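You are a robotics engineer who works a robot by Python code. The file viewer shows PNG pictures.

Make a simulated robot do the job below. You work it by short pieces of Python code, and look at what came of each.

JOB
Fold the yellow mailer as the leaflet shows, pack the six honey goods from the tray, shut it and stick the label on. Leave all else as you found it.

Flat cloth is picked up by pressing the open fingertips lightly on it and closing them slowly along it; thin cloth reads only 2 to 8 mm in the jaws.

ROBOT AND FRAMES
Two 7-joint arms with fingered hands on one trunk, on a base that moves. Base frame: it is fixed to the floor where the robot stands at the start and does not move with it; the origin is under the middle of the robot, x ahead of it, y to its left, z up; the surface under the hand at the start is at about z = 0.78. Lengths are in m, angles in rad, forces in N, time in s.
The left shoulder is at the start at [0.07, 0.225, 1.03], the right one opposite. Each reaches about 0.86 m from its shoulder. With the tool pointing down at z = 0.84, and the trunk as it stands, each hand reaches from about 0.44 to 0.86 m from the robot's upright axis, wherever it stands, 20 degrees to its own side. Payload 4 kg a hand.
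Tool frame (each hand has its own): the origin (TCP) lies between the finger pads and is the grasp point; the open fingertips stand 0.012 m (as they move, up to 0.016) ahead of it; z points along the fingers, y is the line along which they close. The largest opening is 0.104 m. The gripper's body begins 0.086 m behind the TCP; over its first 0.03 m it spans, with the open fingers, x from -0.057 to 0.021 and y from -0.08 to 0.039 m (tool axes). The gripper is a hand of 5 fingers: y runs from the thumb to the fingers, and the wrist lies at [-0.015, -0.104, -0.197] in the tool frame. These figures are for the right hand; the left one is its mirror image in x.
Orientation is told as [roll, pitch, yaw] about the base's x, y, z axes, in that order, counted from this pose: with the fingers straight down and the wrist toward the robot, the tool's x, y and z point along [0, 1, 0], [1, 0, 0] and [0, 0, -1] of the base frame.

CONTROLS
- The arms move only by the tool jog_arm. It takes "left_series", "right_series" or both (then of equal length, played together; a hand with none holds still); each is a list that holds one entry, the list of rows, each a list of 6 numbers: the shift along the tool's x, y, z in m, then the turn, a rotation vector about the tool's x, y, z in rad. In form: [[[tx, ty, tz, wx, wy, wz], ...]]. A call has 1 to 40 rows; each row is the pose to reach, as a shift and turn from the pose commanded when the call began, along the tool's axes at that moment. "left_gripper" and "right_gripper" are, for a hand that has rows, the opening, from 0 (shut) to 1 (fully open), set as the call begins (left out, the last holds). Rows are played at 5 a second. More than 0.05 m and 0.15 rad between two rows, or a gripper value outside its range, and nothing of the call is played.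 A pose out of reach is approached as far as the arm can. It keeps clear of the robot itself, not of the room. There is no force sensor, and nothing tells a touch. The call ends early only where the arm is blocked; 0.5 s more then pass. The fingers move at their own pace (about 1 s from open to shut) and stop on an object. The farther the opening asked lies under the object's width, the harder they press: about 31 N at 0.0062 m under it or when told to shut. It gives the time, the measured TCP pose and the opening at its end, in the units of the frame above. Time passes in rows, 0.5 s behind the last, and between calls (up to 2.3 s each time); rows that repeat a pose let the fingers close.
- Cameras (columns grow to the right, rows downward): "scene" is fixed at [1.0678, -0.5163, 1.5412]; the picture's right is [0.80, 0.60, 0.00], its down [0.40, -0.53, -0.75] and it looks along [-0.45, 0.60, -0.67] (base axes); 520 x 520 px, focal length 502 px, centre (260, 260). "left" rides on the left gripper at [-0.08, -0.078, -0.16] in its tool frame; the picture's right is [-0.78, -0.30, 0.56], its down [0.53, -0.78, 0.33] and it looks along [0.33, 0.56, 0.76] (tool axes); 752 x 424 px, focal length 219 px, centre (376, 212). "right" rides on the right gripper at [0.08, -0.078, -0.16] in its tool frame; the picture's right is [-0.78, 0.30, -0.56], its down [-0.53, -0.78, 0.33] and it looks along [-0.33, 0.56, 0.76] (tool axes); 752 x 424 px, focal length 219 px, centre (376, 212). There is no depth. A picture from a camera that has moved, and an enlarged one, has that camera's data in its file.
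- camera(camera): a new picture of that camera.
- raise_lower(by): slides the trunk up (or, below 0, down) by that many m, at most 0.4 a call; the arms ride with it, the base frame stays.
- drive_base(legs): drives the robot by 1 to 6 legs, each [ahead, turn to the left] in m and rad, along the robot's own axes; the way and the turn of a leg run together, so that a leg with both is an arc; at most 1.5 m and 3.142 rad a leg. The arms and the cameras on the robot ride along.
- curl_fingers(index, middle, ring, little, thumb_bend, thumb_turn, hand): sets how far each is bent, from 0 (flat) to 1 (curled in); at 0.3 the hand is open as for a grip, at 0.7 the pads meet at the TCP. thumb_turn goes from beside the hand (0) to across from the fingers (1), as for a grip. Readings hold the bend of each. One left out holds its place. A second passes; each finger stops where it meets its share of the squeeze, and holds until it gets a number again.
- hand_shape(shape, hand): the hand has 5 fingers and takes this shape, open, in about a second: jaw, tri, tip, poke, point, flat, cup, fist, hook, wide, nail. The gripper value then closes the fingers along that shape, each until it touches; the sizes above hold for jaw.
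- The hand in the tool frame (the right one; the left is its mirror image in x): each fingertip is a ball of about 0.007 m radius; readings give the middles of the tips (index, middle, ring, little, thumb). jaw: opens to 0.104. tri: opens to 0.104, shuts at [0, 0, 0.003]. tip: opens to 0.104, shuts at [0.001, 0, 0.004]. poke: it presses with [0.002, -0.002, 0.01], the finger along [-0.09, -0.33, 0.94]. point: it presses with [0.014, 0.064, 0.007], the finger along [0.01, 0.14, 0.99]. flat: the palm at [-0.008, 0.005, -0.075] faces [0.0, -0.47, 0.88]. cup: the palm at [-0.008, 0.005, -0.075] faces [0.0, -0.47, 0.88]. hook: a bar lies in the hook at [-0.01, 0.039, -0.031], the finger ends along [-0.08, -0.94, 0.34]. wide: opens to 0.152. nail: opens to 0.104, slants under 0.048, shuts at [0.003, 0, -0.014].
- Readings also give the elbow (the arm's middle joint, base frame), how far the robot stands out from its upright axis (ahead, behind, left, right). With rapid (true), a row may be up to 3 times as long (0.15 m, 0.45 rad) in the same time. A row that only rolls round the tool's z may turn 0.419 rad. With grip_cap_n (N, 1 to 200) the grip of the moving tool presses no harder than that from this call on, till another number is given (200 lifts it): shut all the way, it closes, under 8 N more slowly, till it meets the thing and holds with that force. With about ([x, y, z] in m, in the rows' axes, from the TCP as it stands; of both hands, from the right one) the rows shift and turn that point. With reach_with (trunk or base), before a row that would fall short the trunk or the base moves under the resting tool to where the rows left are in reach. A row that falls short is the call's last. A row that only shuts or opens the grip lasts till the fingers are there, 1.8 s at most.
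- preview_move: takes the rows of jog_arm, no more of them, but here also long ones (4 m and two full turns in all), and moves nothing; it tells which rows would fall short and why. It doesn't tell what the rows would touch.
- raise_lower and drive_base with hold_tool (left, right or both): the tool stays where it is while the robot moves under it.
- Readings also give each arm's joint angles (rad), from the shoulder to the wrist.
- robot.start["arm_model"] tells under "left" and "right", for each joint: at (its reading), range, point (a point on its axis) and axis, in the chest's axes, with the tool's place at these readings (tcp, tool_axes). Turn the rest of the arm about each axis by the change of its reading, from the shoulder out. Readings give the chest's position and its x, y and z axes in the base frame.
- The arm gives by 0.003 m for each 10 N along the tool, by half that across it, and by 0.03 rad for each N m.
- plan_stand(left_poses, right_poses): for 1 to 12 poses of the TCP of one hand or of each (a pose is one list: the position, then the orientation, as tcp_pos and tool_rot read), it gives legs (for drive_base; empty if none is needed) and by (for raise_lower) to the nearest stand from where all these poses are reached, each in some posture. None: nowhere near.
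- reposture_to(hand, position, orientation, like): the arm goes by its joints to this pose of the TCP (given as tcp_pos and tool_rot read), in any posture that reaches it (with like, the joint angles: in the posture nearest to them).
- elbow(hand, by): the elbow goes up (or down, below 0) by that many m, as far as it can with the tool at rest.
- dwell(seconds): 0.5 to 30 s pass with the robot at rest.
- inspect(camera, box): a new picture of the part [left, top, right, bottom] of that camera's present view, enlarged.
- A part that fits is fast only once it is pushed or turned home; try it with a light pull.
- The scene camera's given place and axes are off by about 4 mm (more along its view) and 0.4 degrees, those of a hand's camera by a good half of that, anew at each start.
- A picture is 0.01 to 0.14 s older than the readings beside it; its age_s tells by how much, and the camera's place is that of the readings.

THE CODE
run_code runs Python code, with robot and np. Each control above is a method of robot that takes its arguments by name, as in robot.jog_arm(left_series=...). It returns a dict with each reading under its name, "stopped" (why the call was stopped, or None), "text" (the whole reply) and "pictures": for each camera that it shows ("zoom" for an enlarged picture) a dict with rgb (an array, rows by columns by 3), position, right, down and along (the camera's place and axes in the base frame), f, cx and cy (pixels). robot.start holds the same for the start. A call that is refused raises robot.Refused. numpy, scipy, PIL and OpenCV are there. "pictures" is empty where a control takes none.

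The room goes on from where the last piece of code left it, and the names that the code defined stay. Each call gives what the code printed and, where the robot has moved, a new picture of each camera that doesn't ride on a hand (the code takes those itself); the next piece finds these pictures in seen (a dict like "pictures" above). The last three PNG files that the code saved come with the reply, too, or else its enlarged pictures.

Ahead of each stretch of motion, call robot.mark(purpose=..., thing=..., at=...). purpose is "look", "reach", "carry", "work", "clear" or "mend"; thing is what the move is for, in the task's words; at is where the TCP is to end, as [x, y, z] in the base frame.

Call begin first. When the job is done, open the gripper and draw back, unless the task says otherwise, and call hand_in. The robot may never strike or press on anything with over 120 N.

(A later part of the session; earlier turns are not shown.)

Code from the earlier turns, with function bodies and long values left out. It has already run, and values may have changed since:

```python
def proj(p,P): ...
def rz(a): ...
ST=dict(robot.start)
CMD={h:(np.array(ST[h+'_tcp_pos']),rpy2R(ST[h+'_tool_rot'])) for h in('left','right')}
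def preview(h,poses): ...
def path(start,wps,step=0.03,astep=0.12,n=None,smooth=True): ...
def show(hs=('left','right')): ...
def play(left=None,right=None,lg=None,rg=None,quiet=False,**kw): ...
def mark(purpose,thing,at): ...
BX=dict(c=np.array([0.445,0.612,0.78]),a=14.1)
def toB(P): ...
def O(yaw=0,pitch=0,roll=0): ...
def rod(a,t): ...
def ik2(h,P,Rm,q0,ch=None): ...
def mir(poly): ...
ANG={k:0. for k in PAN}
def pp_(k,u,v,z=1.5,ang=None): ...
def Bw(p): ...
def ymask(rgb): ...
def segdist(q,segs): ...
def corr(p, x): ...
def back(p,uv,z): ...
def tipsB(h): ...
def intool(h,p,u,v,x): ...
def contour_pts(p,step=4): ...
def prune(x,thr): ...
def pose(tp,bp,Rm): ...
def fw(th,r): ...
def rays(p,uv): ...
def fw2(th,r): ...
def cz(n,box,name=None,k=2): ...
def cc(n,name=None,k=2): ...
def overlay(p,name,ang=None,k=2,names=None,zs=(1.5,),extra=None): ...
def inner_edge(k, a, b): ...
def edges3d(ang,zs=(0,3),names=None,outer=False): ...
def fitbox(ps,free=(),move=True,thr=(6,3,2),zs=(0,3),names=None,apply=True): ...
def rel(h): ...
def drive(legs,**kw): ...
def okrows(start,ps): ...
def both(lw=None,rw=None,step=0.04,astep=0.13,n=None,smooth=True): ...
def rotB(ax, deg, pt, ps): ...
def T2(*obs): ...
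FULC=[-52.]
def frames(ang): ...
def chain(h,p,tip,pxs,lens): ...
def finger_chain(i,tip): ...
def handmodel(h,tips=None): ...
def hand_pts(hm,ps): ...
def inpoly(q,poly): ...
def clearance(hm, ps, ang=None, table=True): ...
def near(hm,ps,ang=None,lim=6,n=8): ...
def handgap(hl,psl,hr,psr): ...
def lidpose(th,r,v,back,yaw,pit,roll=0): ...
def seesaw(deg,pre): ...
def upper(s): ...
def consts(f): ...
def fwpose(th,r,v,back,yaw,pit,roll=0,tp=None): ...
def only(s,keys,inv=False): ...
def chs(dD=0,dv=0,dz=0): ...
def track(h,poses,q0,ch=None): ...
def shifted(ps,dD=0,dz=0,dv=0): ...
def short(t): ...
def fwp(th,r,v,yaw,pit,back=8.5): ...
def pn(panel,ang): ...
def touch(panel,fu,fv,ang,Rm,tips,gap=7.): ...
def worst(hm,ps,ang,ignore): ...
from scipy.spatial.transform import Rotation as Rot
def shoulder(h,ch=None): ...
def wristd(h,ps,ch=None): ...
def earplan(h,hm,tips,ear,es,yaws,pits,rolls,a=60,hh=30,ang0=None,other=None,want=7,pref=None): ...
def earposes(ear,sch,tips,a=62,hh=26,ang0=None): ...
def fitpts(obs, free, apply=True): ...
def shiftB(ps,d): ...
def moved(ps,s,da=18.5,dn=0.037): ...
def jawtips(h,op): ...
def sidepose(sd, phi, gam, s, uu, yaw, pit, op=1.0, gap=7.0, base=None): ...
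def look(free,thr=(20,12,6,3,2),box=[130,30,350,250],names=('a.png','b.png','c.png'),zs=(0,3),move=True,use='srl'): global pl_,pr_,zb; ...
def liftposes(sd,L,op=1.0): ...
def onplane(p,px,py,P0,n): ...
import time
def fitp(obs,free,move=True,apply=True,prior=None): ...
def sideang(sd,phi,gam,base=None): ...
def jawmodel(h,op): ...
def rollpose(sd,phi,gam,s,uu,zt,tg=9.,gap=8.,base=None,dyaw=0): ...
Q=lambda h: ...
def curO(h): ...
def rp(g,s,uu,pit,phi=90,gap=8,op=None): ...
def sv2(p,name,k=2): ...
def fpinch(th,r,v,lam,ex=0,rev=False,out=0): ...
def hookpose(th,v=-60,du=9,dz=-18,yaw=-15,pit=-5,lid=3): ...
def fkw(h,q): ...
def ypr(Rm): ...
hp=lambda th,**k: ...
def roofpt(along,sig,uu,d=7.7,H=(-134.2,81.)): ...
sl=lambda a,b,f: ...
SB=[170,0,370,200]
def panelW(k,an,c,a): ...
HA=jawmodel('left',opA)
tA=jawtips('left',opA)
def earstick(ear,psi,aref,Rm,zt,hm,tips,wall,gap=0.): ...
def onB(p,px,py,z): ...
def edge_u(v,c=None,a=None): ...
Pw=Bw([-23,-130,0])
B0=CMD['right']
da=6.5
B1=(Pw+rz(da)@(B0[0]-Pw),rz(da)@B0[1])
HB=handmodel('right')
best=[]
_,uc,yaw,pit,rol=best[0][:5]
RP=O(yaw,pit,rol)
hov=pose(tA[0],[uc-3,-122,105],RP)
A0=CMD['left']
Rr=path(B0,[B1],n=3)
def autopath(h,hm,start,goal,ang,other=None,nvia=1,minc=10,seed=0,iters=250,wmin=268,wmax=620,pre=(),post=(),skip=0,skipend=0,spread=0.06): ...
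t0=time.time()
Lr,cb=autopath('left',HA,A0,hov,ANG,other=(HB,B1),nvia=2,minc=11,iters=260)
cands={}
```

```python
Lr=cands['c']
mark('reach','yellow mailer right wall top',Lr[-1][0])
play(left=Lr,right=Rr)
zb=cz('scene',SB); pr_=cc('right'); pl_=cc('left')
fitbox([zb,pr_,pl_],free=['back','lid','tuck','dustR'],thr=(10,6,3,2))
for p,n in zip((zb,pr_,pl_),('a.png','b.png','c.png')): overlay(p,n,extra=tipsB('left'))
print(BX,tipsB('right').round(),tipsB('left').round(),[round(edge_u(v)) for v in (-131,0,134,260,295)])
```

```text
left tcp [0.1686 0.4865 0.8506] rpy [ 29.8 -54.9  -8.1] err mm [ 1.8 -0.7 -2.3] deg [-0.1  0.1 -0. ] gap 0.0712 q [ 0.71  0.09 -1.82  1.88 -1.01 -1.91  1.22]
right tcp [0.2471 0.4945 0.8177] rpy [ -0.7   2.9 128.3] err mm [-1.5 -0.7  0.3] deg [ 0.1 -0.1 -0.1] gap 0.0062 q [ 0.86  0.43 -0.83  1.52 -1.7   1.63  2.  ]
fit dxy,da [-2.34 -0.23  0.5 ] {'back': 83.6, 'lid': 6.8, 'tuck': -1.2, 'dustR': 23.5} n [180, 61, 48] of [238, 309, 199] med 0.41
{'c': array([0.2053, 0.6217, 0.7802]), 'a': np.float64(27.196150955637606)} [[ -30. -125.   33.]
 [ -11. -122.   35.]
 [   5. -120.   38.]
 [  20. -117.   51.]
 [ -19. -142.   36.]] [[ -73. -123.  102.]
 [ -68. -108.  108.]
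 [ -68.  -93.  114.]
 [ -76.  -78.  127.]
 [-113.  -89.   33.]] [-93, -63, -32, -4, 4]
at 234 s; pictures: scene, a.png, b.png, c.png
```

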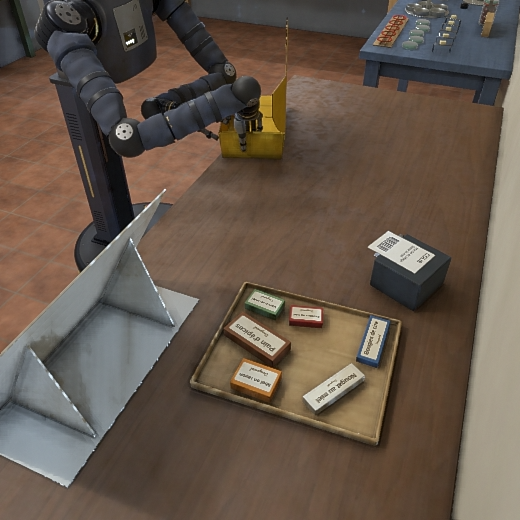

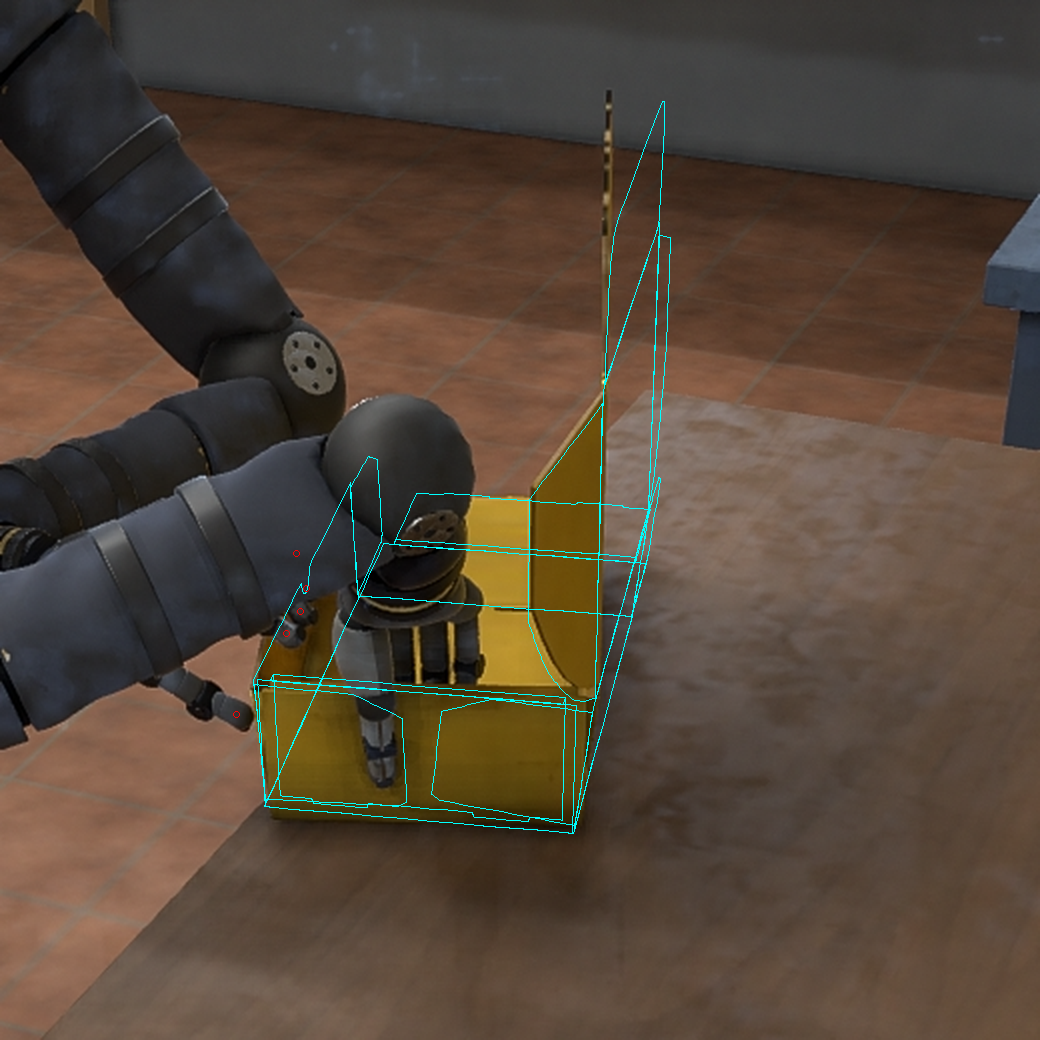

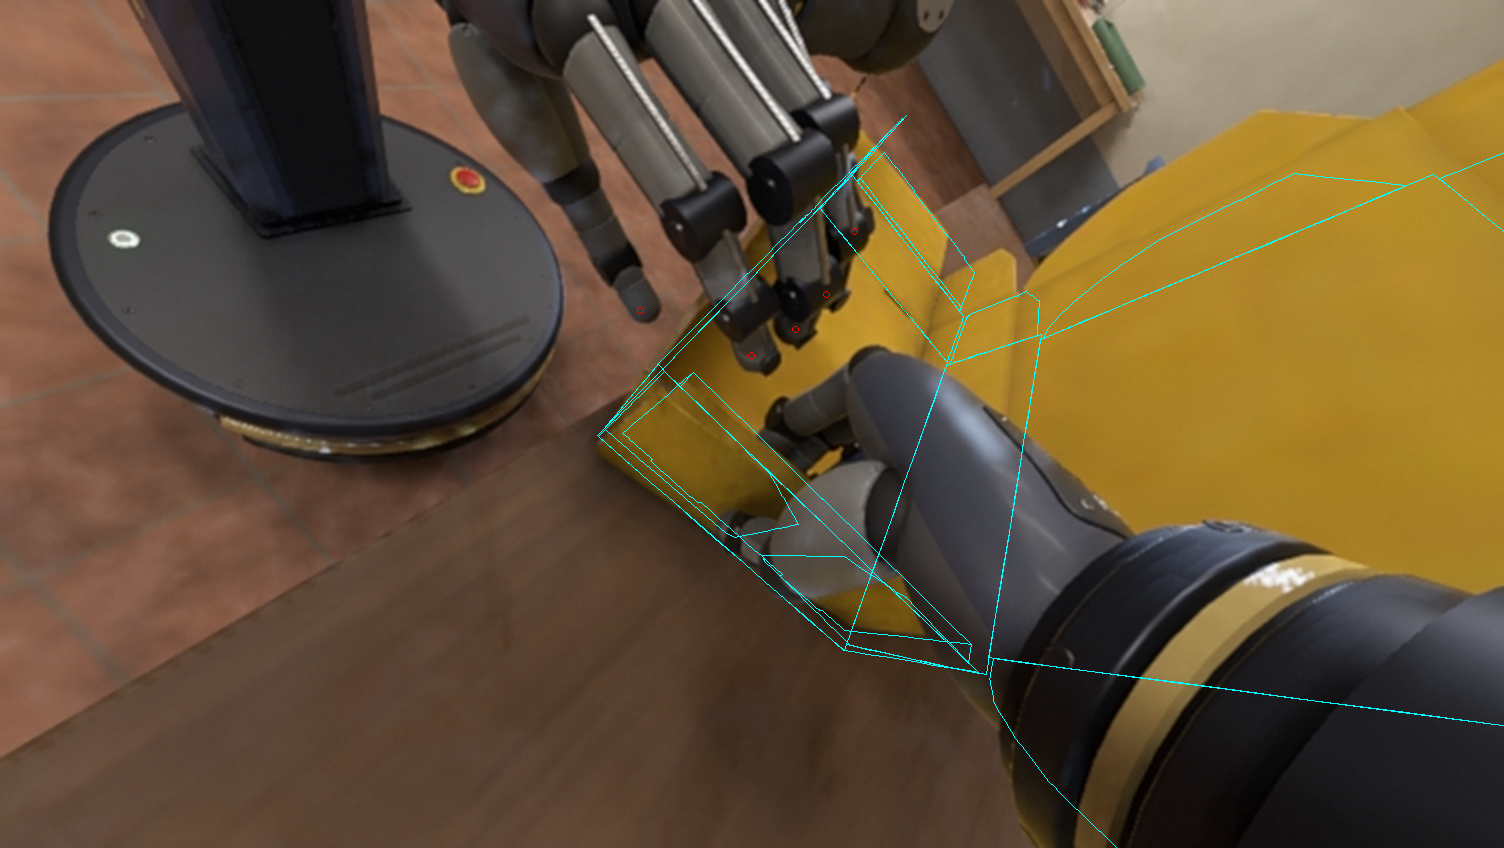

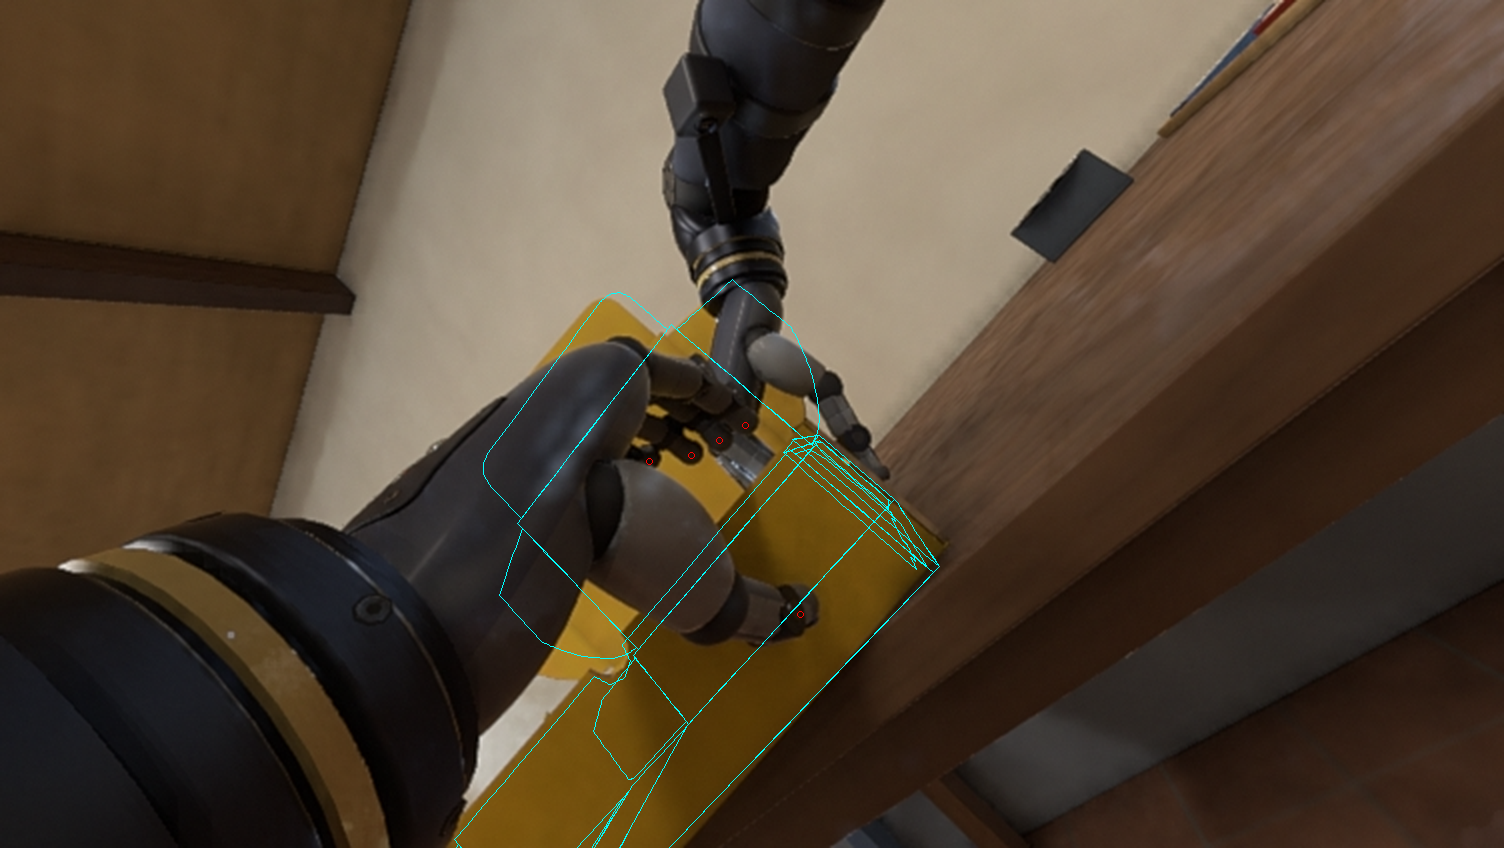

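```python
Pw=Bw([-23,-130,0]); da=5.5
BX['c']=Pw+rz(da)@(BX['c']-Pw); BX['a']+=da; ANG.update(back=86,lid=4.5,tuck=1,dustR=27)
zb=cz('scene',SB); pr_=cc('right'); pl_=cc('left')
fitbox([zb,pr_,pl_],free=['back','lid','tuck','dustR'],thr=(12,8,5,3,2))
for p,n in zip((zb,pr_,pl_),('a.png','b.png','c.png')): overlay(p,n,extra=tipsB('left'))
print(BX,tipsB('right').round(),tipsB('left').round(),[round(edge_u(v)) for v in (-131,0,134,260,295)],toB(np.array(ST['left_elbow'])).round())
```

```text
fit dxy,da [-0.91  1.57  1.37] {'back': 86.4, 'lid': 3.7, 'tuck': 2.7, 'dustR': 30.7} n [178, 141, 76] of [238, 309, 241] med 0.35
{'c': array([0.1924, 0.619 , 0.7802]), 'a': np.float64(34.06594224938859)} [[ -32. -126.   33.]
 [ -14. -124.   35.]
 [   2. -124.   38.]
 [  18. -123.   51.]
 [ -24. -143.   36.]] [[ -75. -119.  102.]
 [ -68. -104.  108.]
 [ -66.  -89.  114.]
 [ -73.  -74.  127.]
 [-111.  -80.   33.]] [-98, -51, -3, 42, 54] [-119.  231.   98.]
at 234 s; pictures: a.png, b.png, c.png
```

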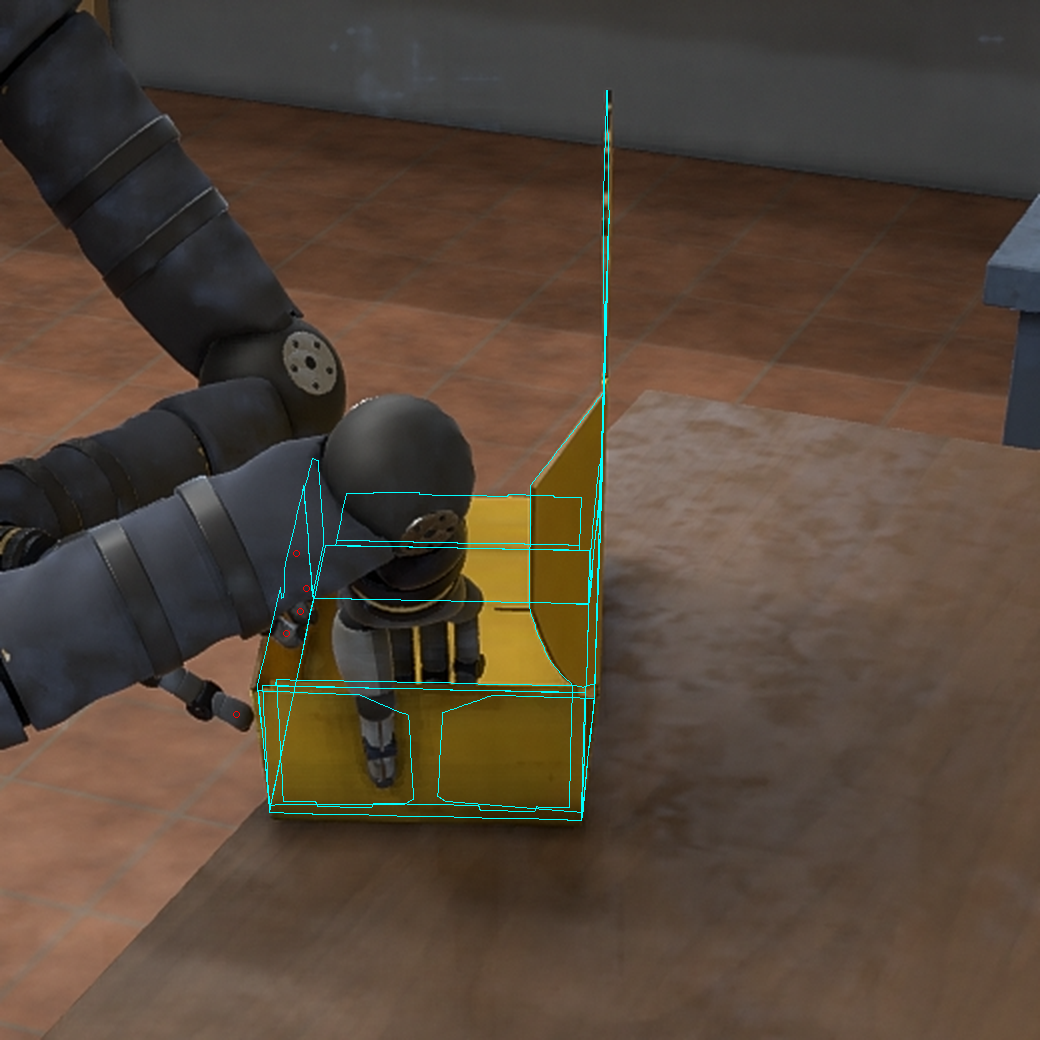

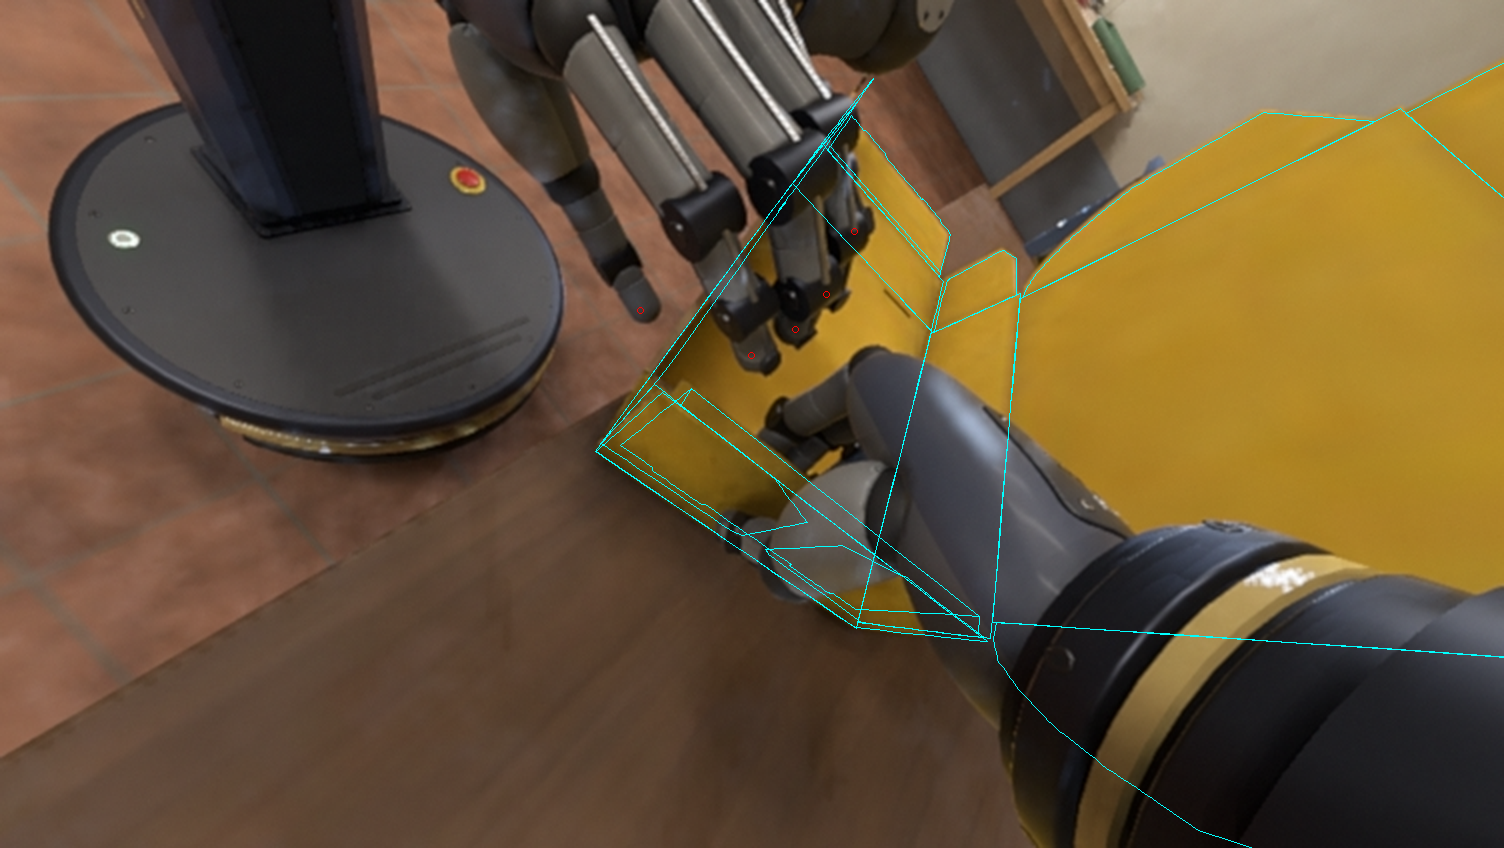

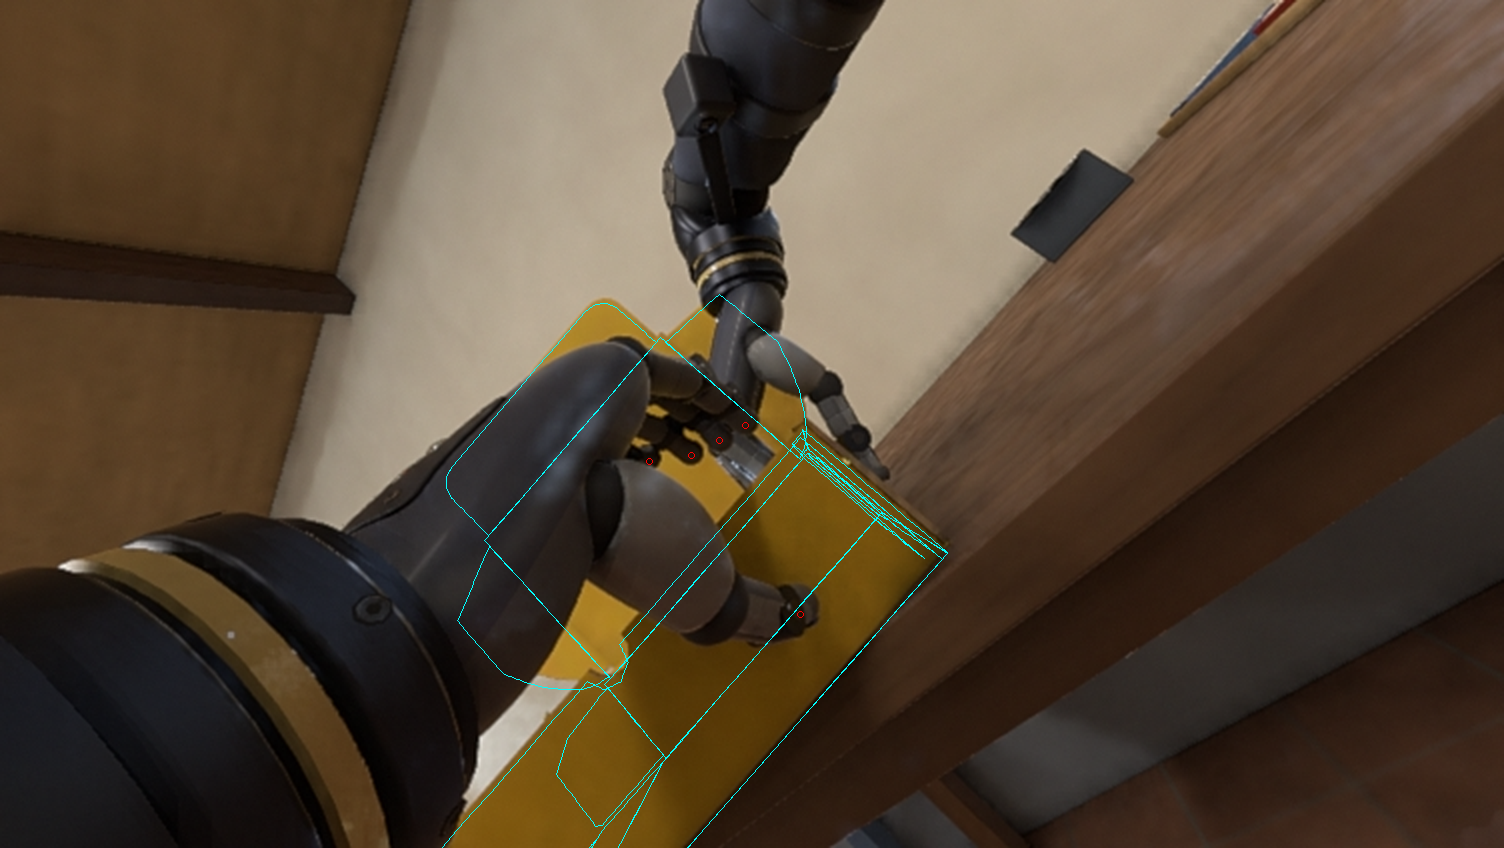

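```python
print(BX, ANG, FULC)
p=cz('scene',SB,'s.png',2) if False else None
```

```text
{'c': array([0.1924, 0.619 , 0.7802]), 'a': np.float64(34.06594224938859)} {'base': 0.0, 'front': 88, 'back': np.float64(86.39256923702226), 'lid': np.float64(3.672803548672487), 'tuck': np.float64(2.7214570252955723), 'earFR': 90, 'earBR': 90, 'outR': 90, 'stripR': 92, 'inR': 88, 'dustR': np.float64(30.740672856951576), 'earFL': 0.0, 'earBL': 0, 'outL': 0.0, 'stripL': 0.0, 'inL': 0.0, 'dustL': 0, 'tilt': 0, 'roll': 0} [-50]
at 234 s; pictures: none, as the robot has not moved
```

```python
ps=cc('scene','s.png',2); pl=cc('left','l.png',2); pr=cc('right','r.png',2); show()
```

```text
left tcp [0.1686 0.4865 0.8506] rpy [ 29.8 -54.9  -8.1] err mm [ 1.8 -0.7 -2.3] deg [-0.1  0.1 -0. ] gap 0.0712 q [ 0.71  0.09 -1.82  1.88 -1.01 -1.91  1.22]
right tcp [0.2471 0.4945 0.8177] rpy [ -0.7   2.9 128.3] err mm [-1.5 -0.7  0.3] deg [ 0.1 -0.1 -0.1] gap 0.0062 q [ 0.86  0.43 -0.83  1.52 -1.7   1.63  2.  ]
at 234 s; pictures: s.png, l.png, r.png
```

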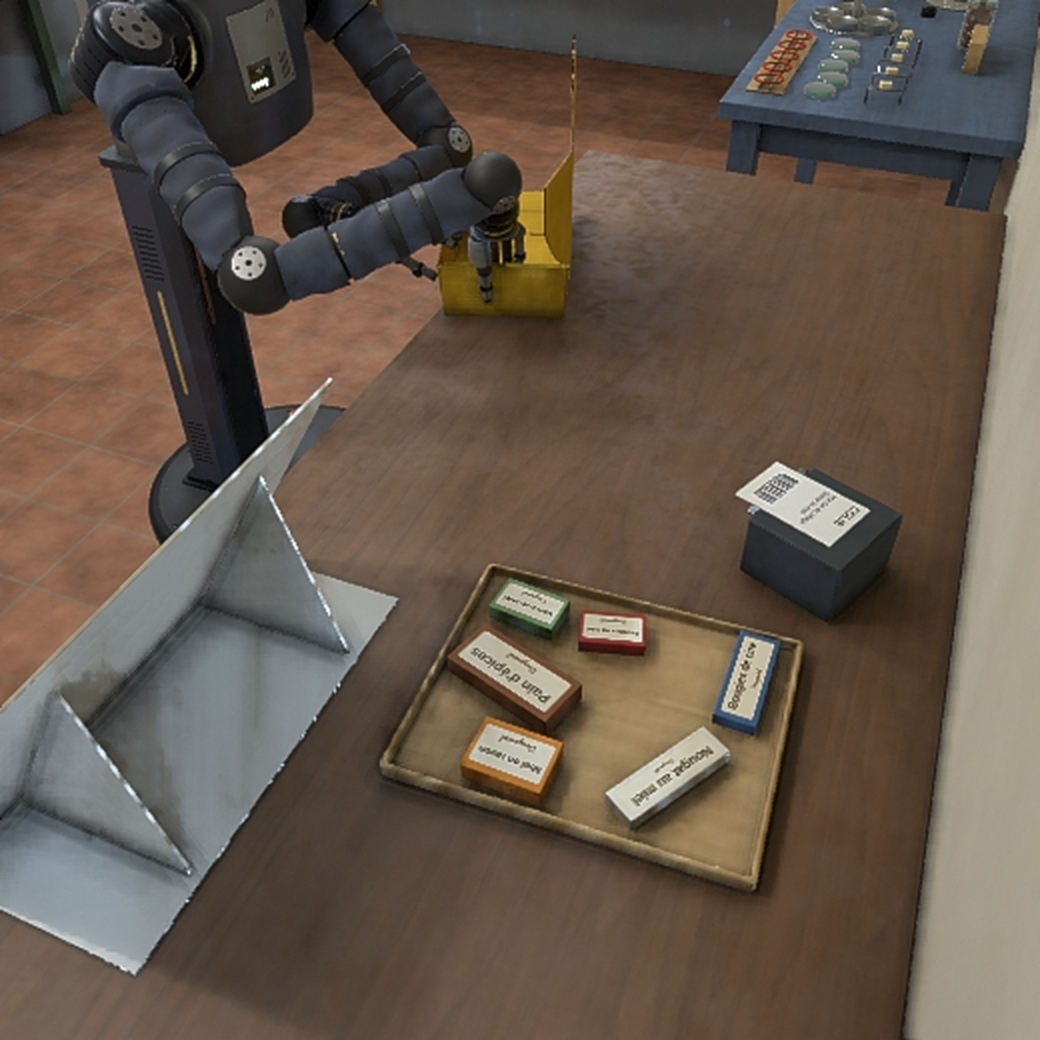

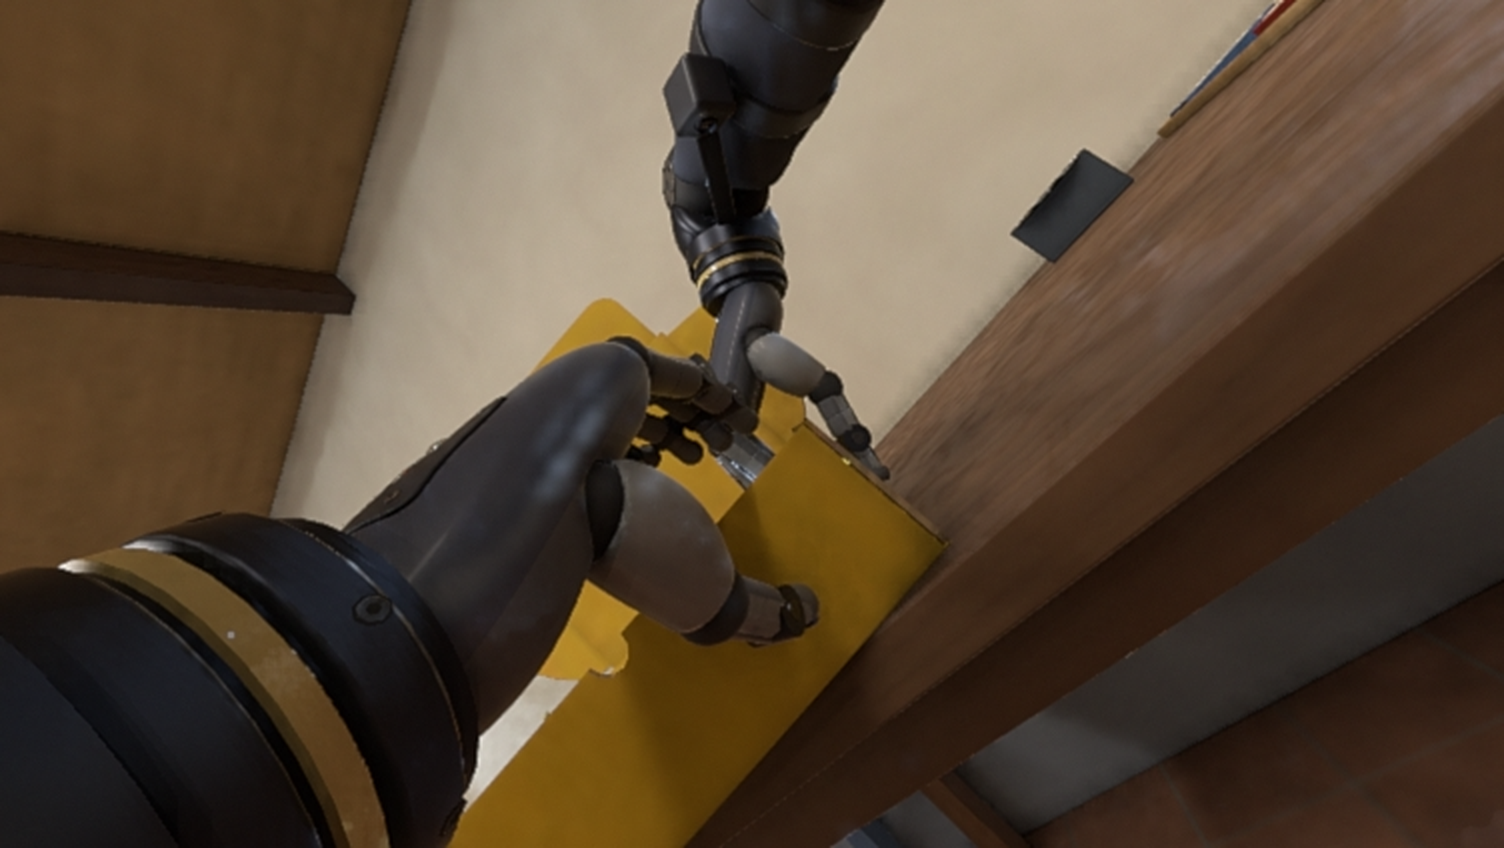

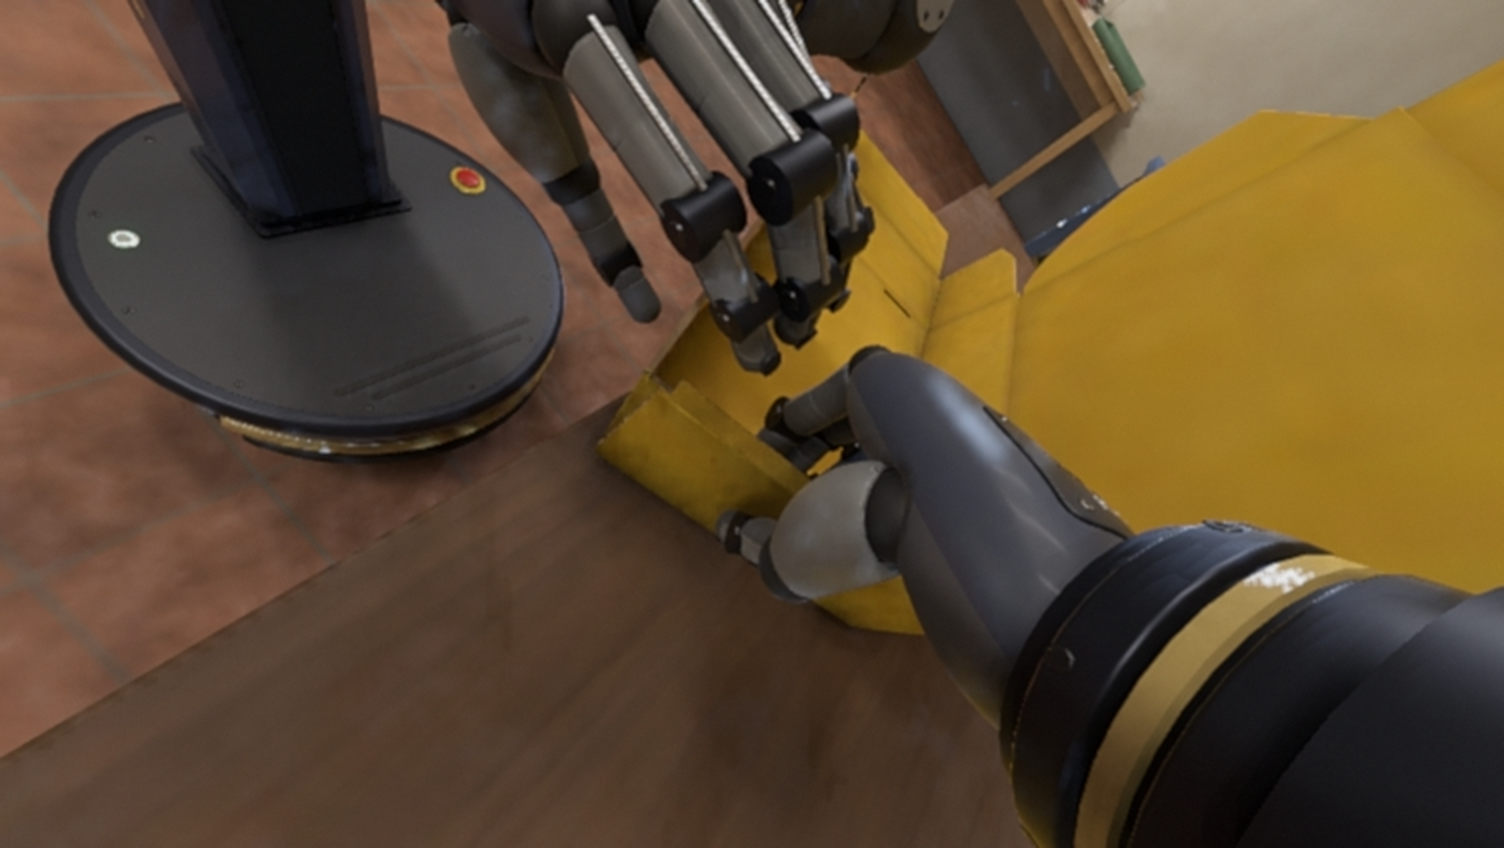

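```python
pz=cz('right',[280,130,440,280],'z1.png',2); print(pz['rgb'].shape)
pz2=cz('scene',[190,60,310,180],'z2.png',2)
overlay(pr,'r_ov.png')
print(tipsB('left').round(1)); print(tipsB('right').round(1))
print(ST.keys())
```

```text
(424, 752, 3)
[[ -74.8 -118.6  102.4]
 [ -68.3 -103.9  108.2]
 [ -66.5  -88.8  114.3]
 [ -72.6  -73.7  127.1]
 [-110.6  -80.    33. ]]
[[ -32.3 -125.8   33.5]
 [ -13.7 -124.3   35.2]
 [   2.4 -124.5   38.4]
 [  17.6 -123.2   50.6]
 [ -23.8 -143.3   36.1]]
dict_keys(['stopped', 'text', 't', 'left_tcp_pos', 'left_tool_rot', 'left_finger_gap', 'left_shape', 'left_bend', 'left_fingertips', 'left_joint angles', 'left_elbow', 'right_tcp_pos', 'right_tool_rot', 'right_finger_gap', 'right_shape', 'right_bend', 'right_fingertips', 'right_joint angles', 'right_elbow', 'trunk travel left (down, up)', 'robot x, y, heading', 'stands out', 'chest position', 'chest axes', 'pictures', 'arm_model', "right joints allow a turn about the tool's z of", "left joints allow a turn about the tool's z of", 'right hand out of reach, approached as far as the arm can', 'left hand out of reach, approached as far as the arm can', 'taken'])
at 234 s; pictures: z1.png, z2.png, r_ov.png
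```

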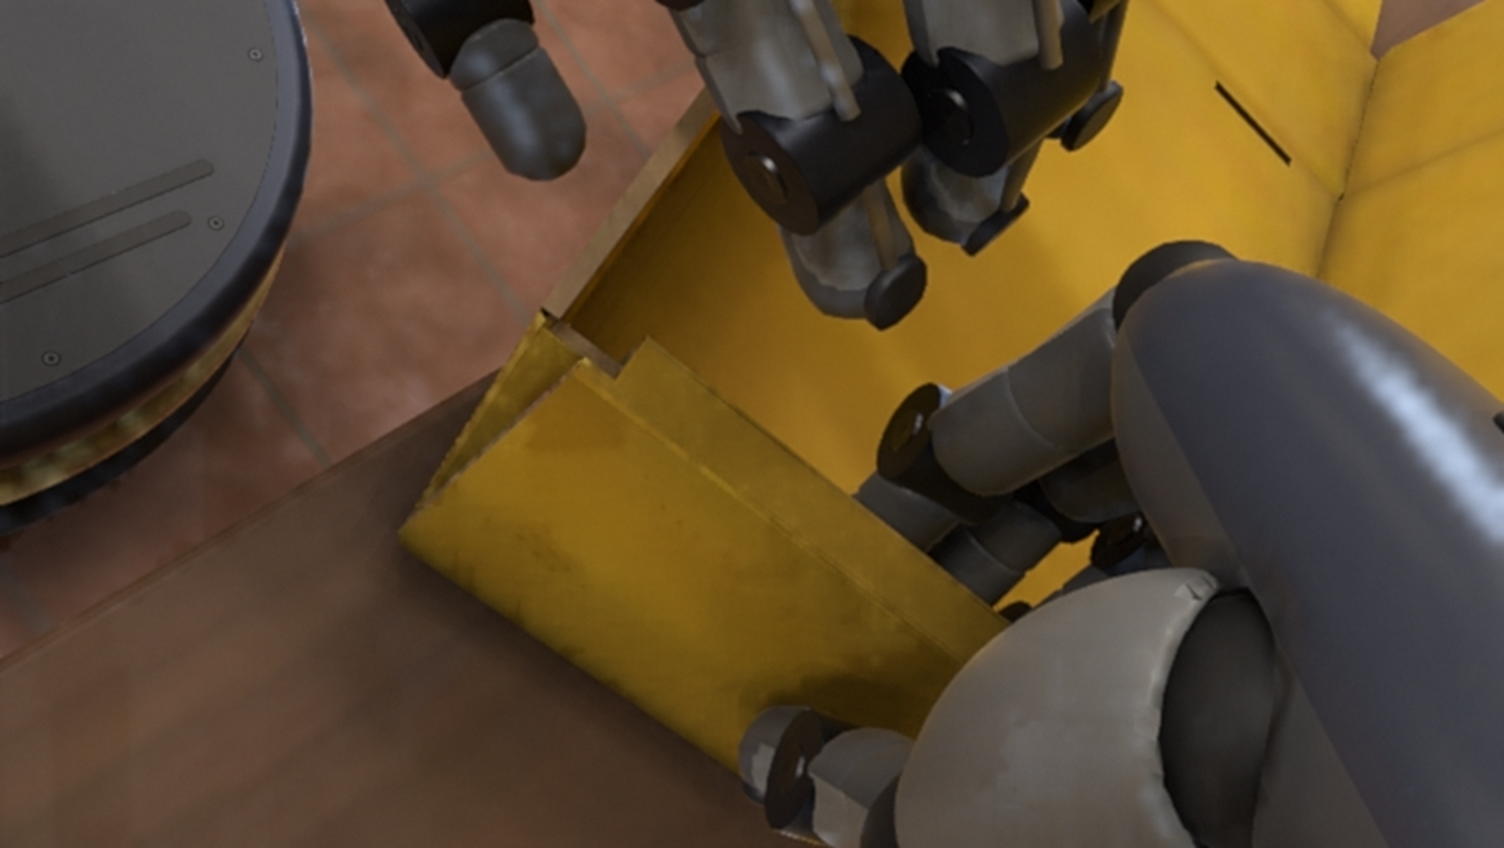

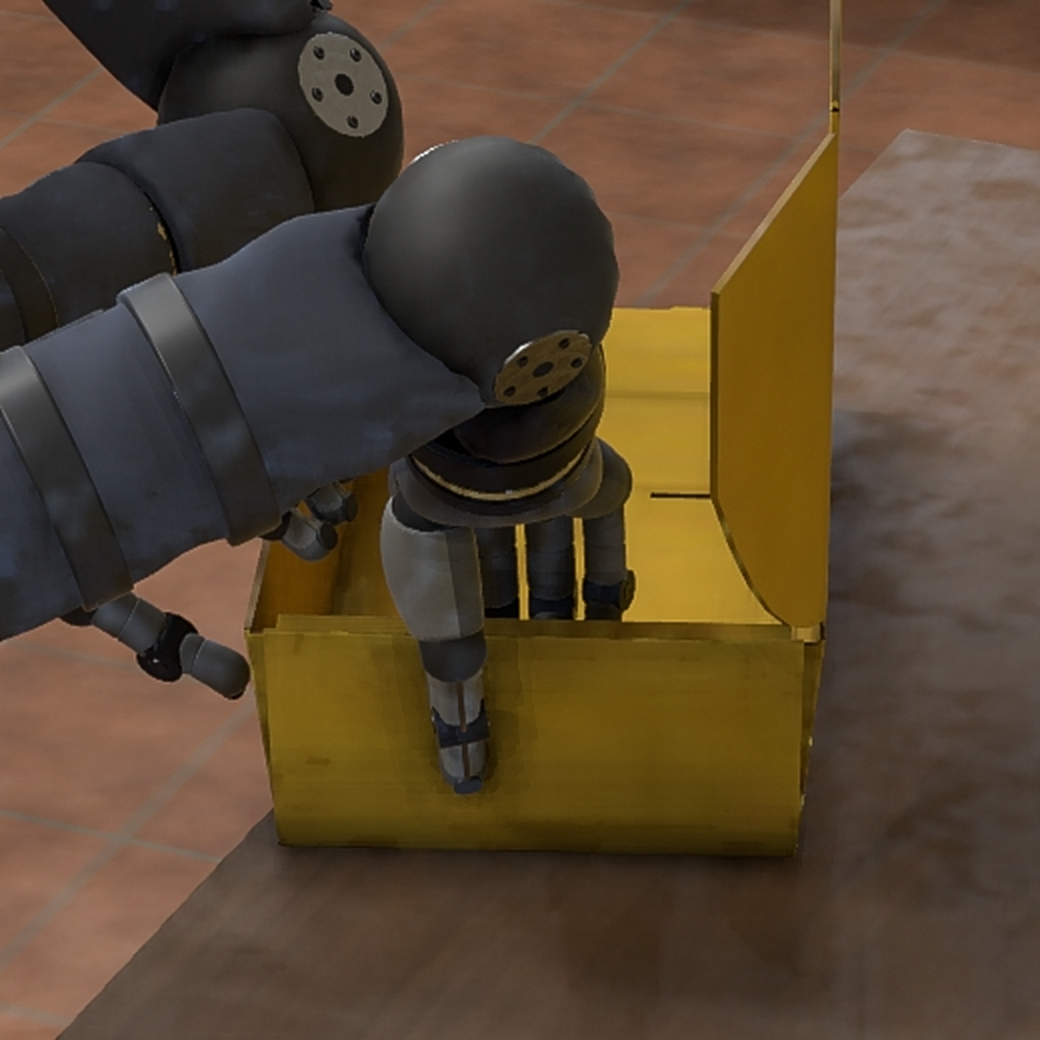

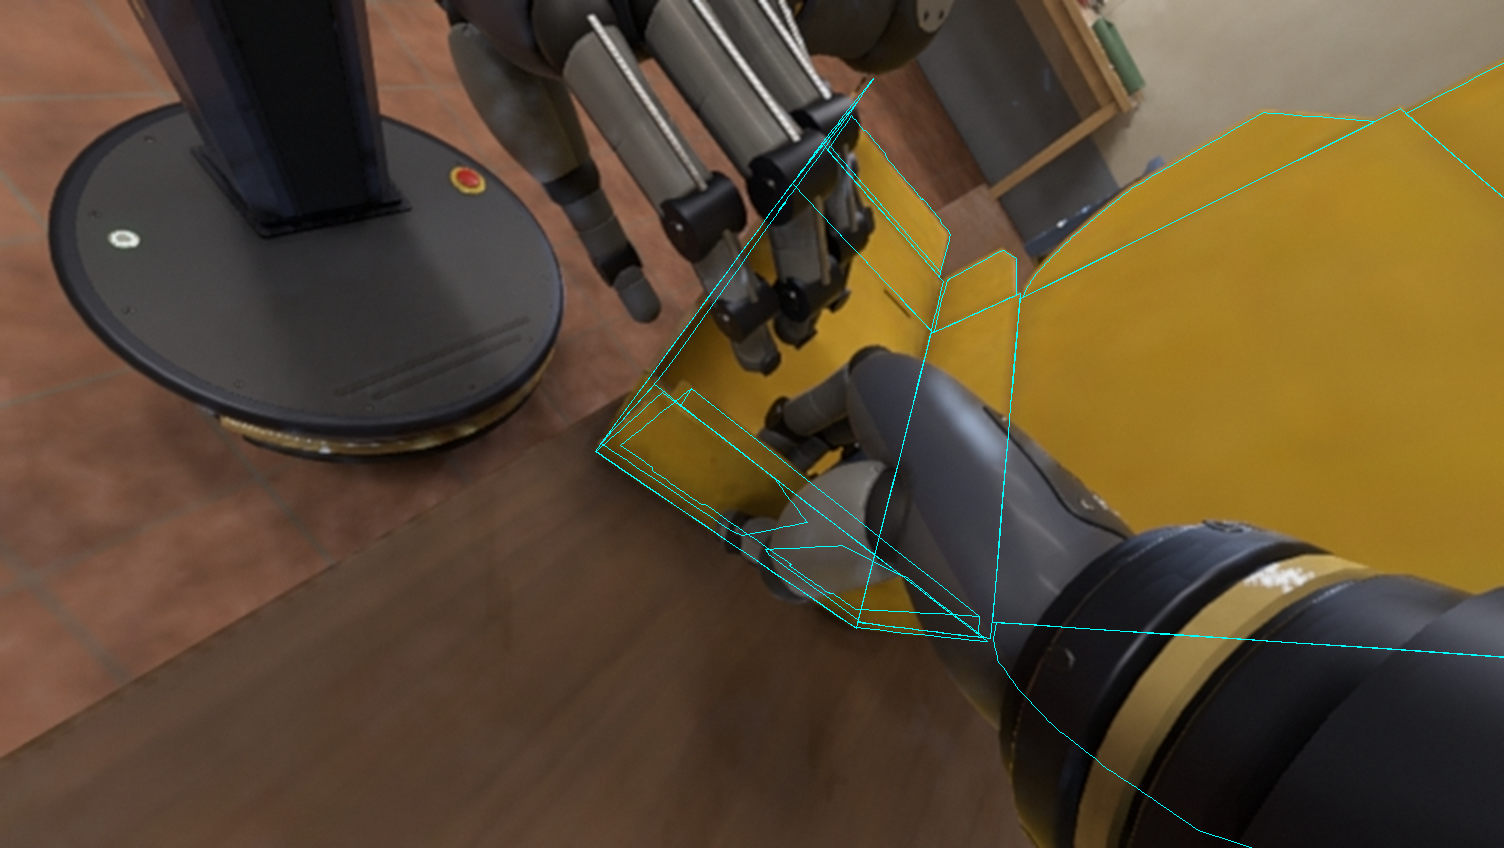

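```python
def tri2(*obs):
    A=np.zeros((3,3));b=np.zeros(3);L=[]
    for p,px,py in obs:
        d=p['along']+p['right']*(px/2-p['cx'])/p['f']+p['down']*(py/2-p['cy'])/p['f'];d=d/np.linalg.norm(d);o=np.array(p['position'])
        M=np.eye(3)-np.outer(d,d);A+=M;b+=M@o;L.append((M,o))
    X=np.linalg.solve(A,b);return X,[round(float(np.linalg.norm(M@(X-o))*1000),1) for M,o in L]
for nm,o in {'inner corner':((pz,648,338),(pz2,278,615)),'outer strip corner':((pz,615,378),(pz2,277,630)),'outwall bottom corner':((pz,400,535),(pz2,279,845)),'front top corner':((pz,543,309),(pz2,246,629)),'idx tip':((pz,845,278),(pz2,305,540))}.items():
    X,e=tri2(*o);print(nm,toB(X).round(1),e)
P=Bw(tipsB('left')[0]);print(proj(pz,P)*2,proj(pz2,P)*2)
for h in('left','right'): print(h,toB(np.array(ST[h+'_elbow'])))
```

```text
inner corner [ -84.  -124.1   77.1] [0.0, 0.0]
outer strip corner [ -84.  -129.6   74.5] [0.2, 0.2]
outwall bottom corner [ -87.5 -131.3   -4.2] [0.4, 0.4]
front top corner [ -94.8 -127.4   73.4] [0.5, 0.5]
idx tip [ -74.1 -118.8  101.4] [0.5, 0.5]
[841.7965 268.7667] [304.0915 535.9991]
left [-118.5686  230.8646   98.3   ]
right [-286.2689 -328.8492  163.2   ]
at 234 s; pictures: none, as the robot has not moved
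```

```python
tip=tipsB('left')[0]
def movetip(h,target,k=0):
    d=np.array(target)-tipsB(h)[k]
    return shiftB(CMD[h],d)
w1=movetip('left',(-72,-125.5,92)); w2=movetip('left',(-72,-125.5,85)); w3=movetip('left',(-72,-125.5,76))
L=path(CMD['left'],[w1,w2],step=0.008)
print(len(L),short(preview('left',L+[w3])))
print(robot.start['arm_model']['left'].keys() if isinstance(robot.start['arm_model']['left'],dict) else robot.start['arm_model']['left'])
print(robot.start['arm_model']['left'])
```

```text
3 every row is in reach
dict_keys(['at', 'range', 'point', 'axis', 'slides', 'tcp', 'tool_axes'])
{'at': [0.08098, 1.25716, 0.71995, 2.17049, 1.42227, -1.82579, 0.39113], 'range': [[-1.15192, 2.96706], [-0.40143, 2.56563], [-2.56563, 2.56563], [0.03491, 2.51327], [-2.86234, 2.86234], [-2.00713, 2.00713], [-3.00197, 3.00197]], 'point': [[0.0699, 0.1548, 0.0001], [0.0699, 0.2248, 0.0001], [0.0723, 0.319, -0.0303], [0.0921, 0.5428, -0.0876], [0.1562, 0.5242, -0.0115], [0.2748, 0.4464, 0.1444], [0.3079, 0.4464, 0.1005]], 'axis': [[0.0, -1.0, -0.0002], [0.9967, 0.0, 0.081], [-0.025, -0.9513, 0.3073], [0.7151, -0.2318, -0.6594], [-0.5626, 0.3691, -0.7398], [-0.3044, -0.9244, -0.2297], [-0.6019, -0.0002, 0.7986]], 'slides': [False, False, False, False, False, False, False], 'tcp': [0.3792, 0.4314, -0.0528], 'tool_axes': [[0.0, 1.0, 0.0002], [1.0, 0.0, 0.0001], [0.0001, 0.0002, -1.0]]}
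at 234 s; pictures: scene
```

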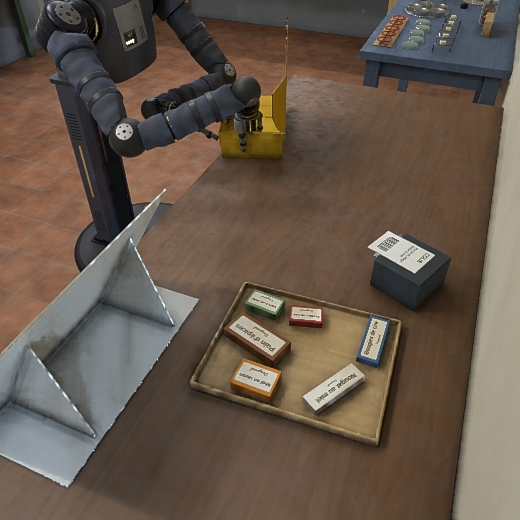

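```python
mark('work','yellow mailer: press the top of the right inner wall down',w3[0])
play(left=L,right=[CMD['right']]*len(L),rg=0,grip_cap_n=7)
print(tipsB('left').round(1)[0],tipsB('right').round(1)[[0,4]])
r=play(left=path(CMD['left'],[w3],step=0.004),grip_cap_n=200)
print(tipsB('left').round(1)[0],ST['left_bend'],toB(np.array(ST['left_elbow'])))
print(r['text'])
```

```text
left tcp [0.1724 0.4826 0.8341] rpy [ 29.8 -54.9  -8. ] err mm [-0.5 -0.4 -1.4] deg [-0.1  0.1  0.1] gap 0.0713 q [ 0.62  0.09 -1.75  1.82 -1.08 -1.82  1.23]
right tcp [0.2462 0.4956 0.8183] rpy [ -0.7   3.  128.3] err mm [-2.4  0.4  0.9] deg [ 0.1 -0.3 -0.1] gap 0.0094 q [ 0.87  0.43 -0.83  1.53 -1.7   1.63  2.  ]
[ -72.9 -124.    86.4] [[ -32.1 -123.    33. ]
 [ -24.1 -143.2   36.7]]
left tcp [0.172  0.4821 0.8288] rpy [ 29.9 -55.5  -7.8] err mm [-0.9 -0.9  2.3] deg [-0.2 -0.5  0.3] gap 0.0728 q [ 0.54  0.1  -1.69  1.79 -1.16 -1.74  1.22]
[ -71.  -123.6   85.3] [0.39, 0.42, 0.42, 0.42, 0.43, 0.99] [-160.0592  248.0555   69.2   ]
t: 236.5
left_tcp_pos: [0.172, 0.4821, 0.8288]
left_tool_rot: [0.521, -0.969, -0.137]
left_finger_gap: 0.0728
left_shape: jaw
left_bend: [0.39, 0.42, 0.42, 0.42, 0.43, 0.99]
left_fingertips: [[-0.0034, 0.048, 0.0038], [0.0111, 0.0448, 0.004], [0.0272, 0.0447, 0.0009], [0.043, 0.0467, -0.0124], [-0.0003, -0.044, 0.0025]]
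left_joint angles: [0.536, 0.101, -1.689, 1.794, -1.162, -1.745, 1.218]
left_elbow: [-0.0791, 0.7348, 0.8494]
right_tcp_pos: [0.2458, 0.4961, 0.8185]
right_tool_rot: [-0.013, 0.053, 2.237]
right_finger_gap: 0.0064
right_shape: jaw
right_bend: [0.68, 0.68, 0.7, 0.7, 0.68, 1.0]
right_fingertips: [[0.0061, 0.0109, 0.0041], [-0.0112, 0.0097, 0.0029], [-0.0271, 0.0084, -0.0016], [-0.0427, 0.0075, -0.0132], [-0.0004, -0.0105, 0.0032]]
right_joint angles: [0.866, 0.431, -0.826, 1.525, -1.696, 1.628, 1.998]
right_elbow: [0.1395, 0.1862, 0.9434]
left joints allow a turn about the tool's z of: [3.665, -0.698]
trunk travel left (down, up): [-0.626, 0.314]
robot x, y, heading: [-0.2474, 0.4442, 0.257]
stands out: [0.6, 0.27, 0.308, 0.43]
chest position: [-0.2529, 0.4455, 1.1308]
chest axes: [[0.9681, 0.2507, 0.002], [-0.2507, 0.9681, -0.0002], [-0.0019, -0.0003, 1.0]]
at 236 s; pictures: scene
```

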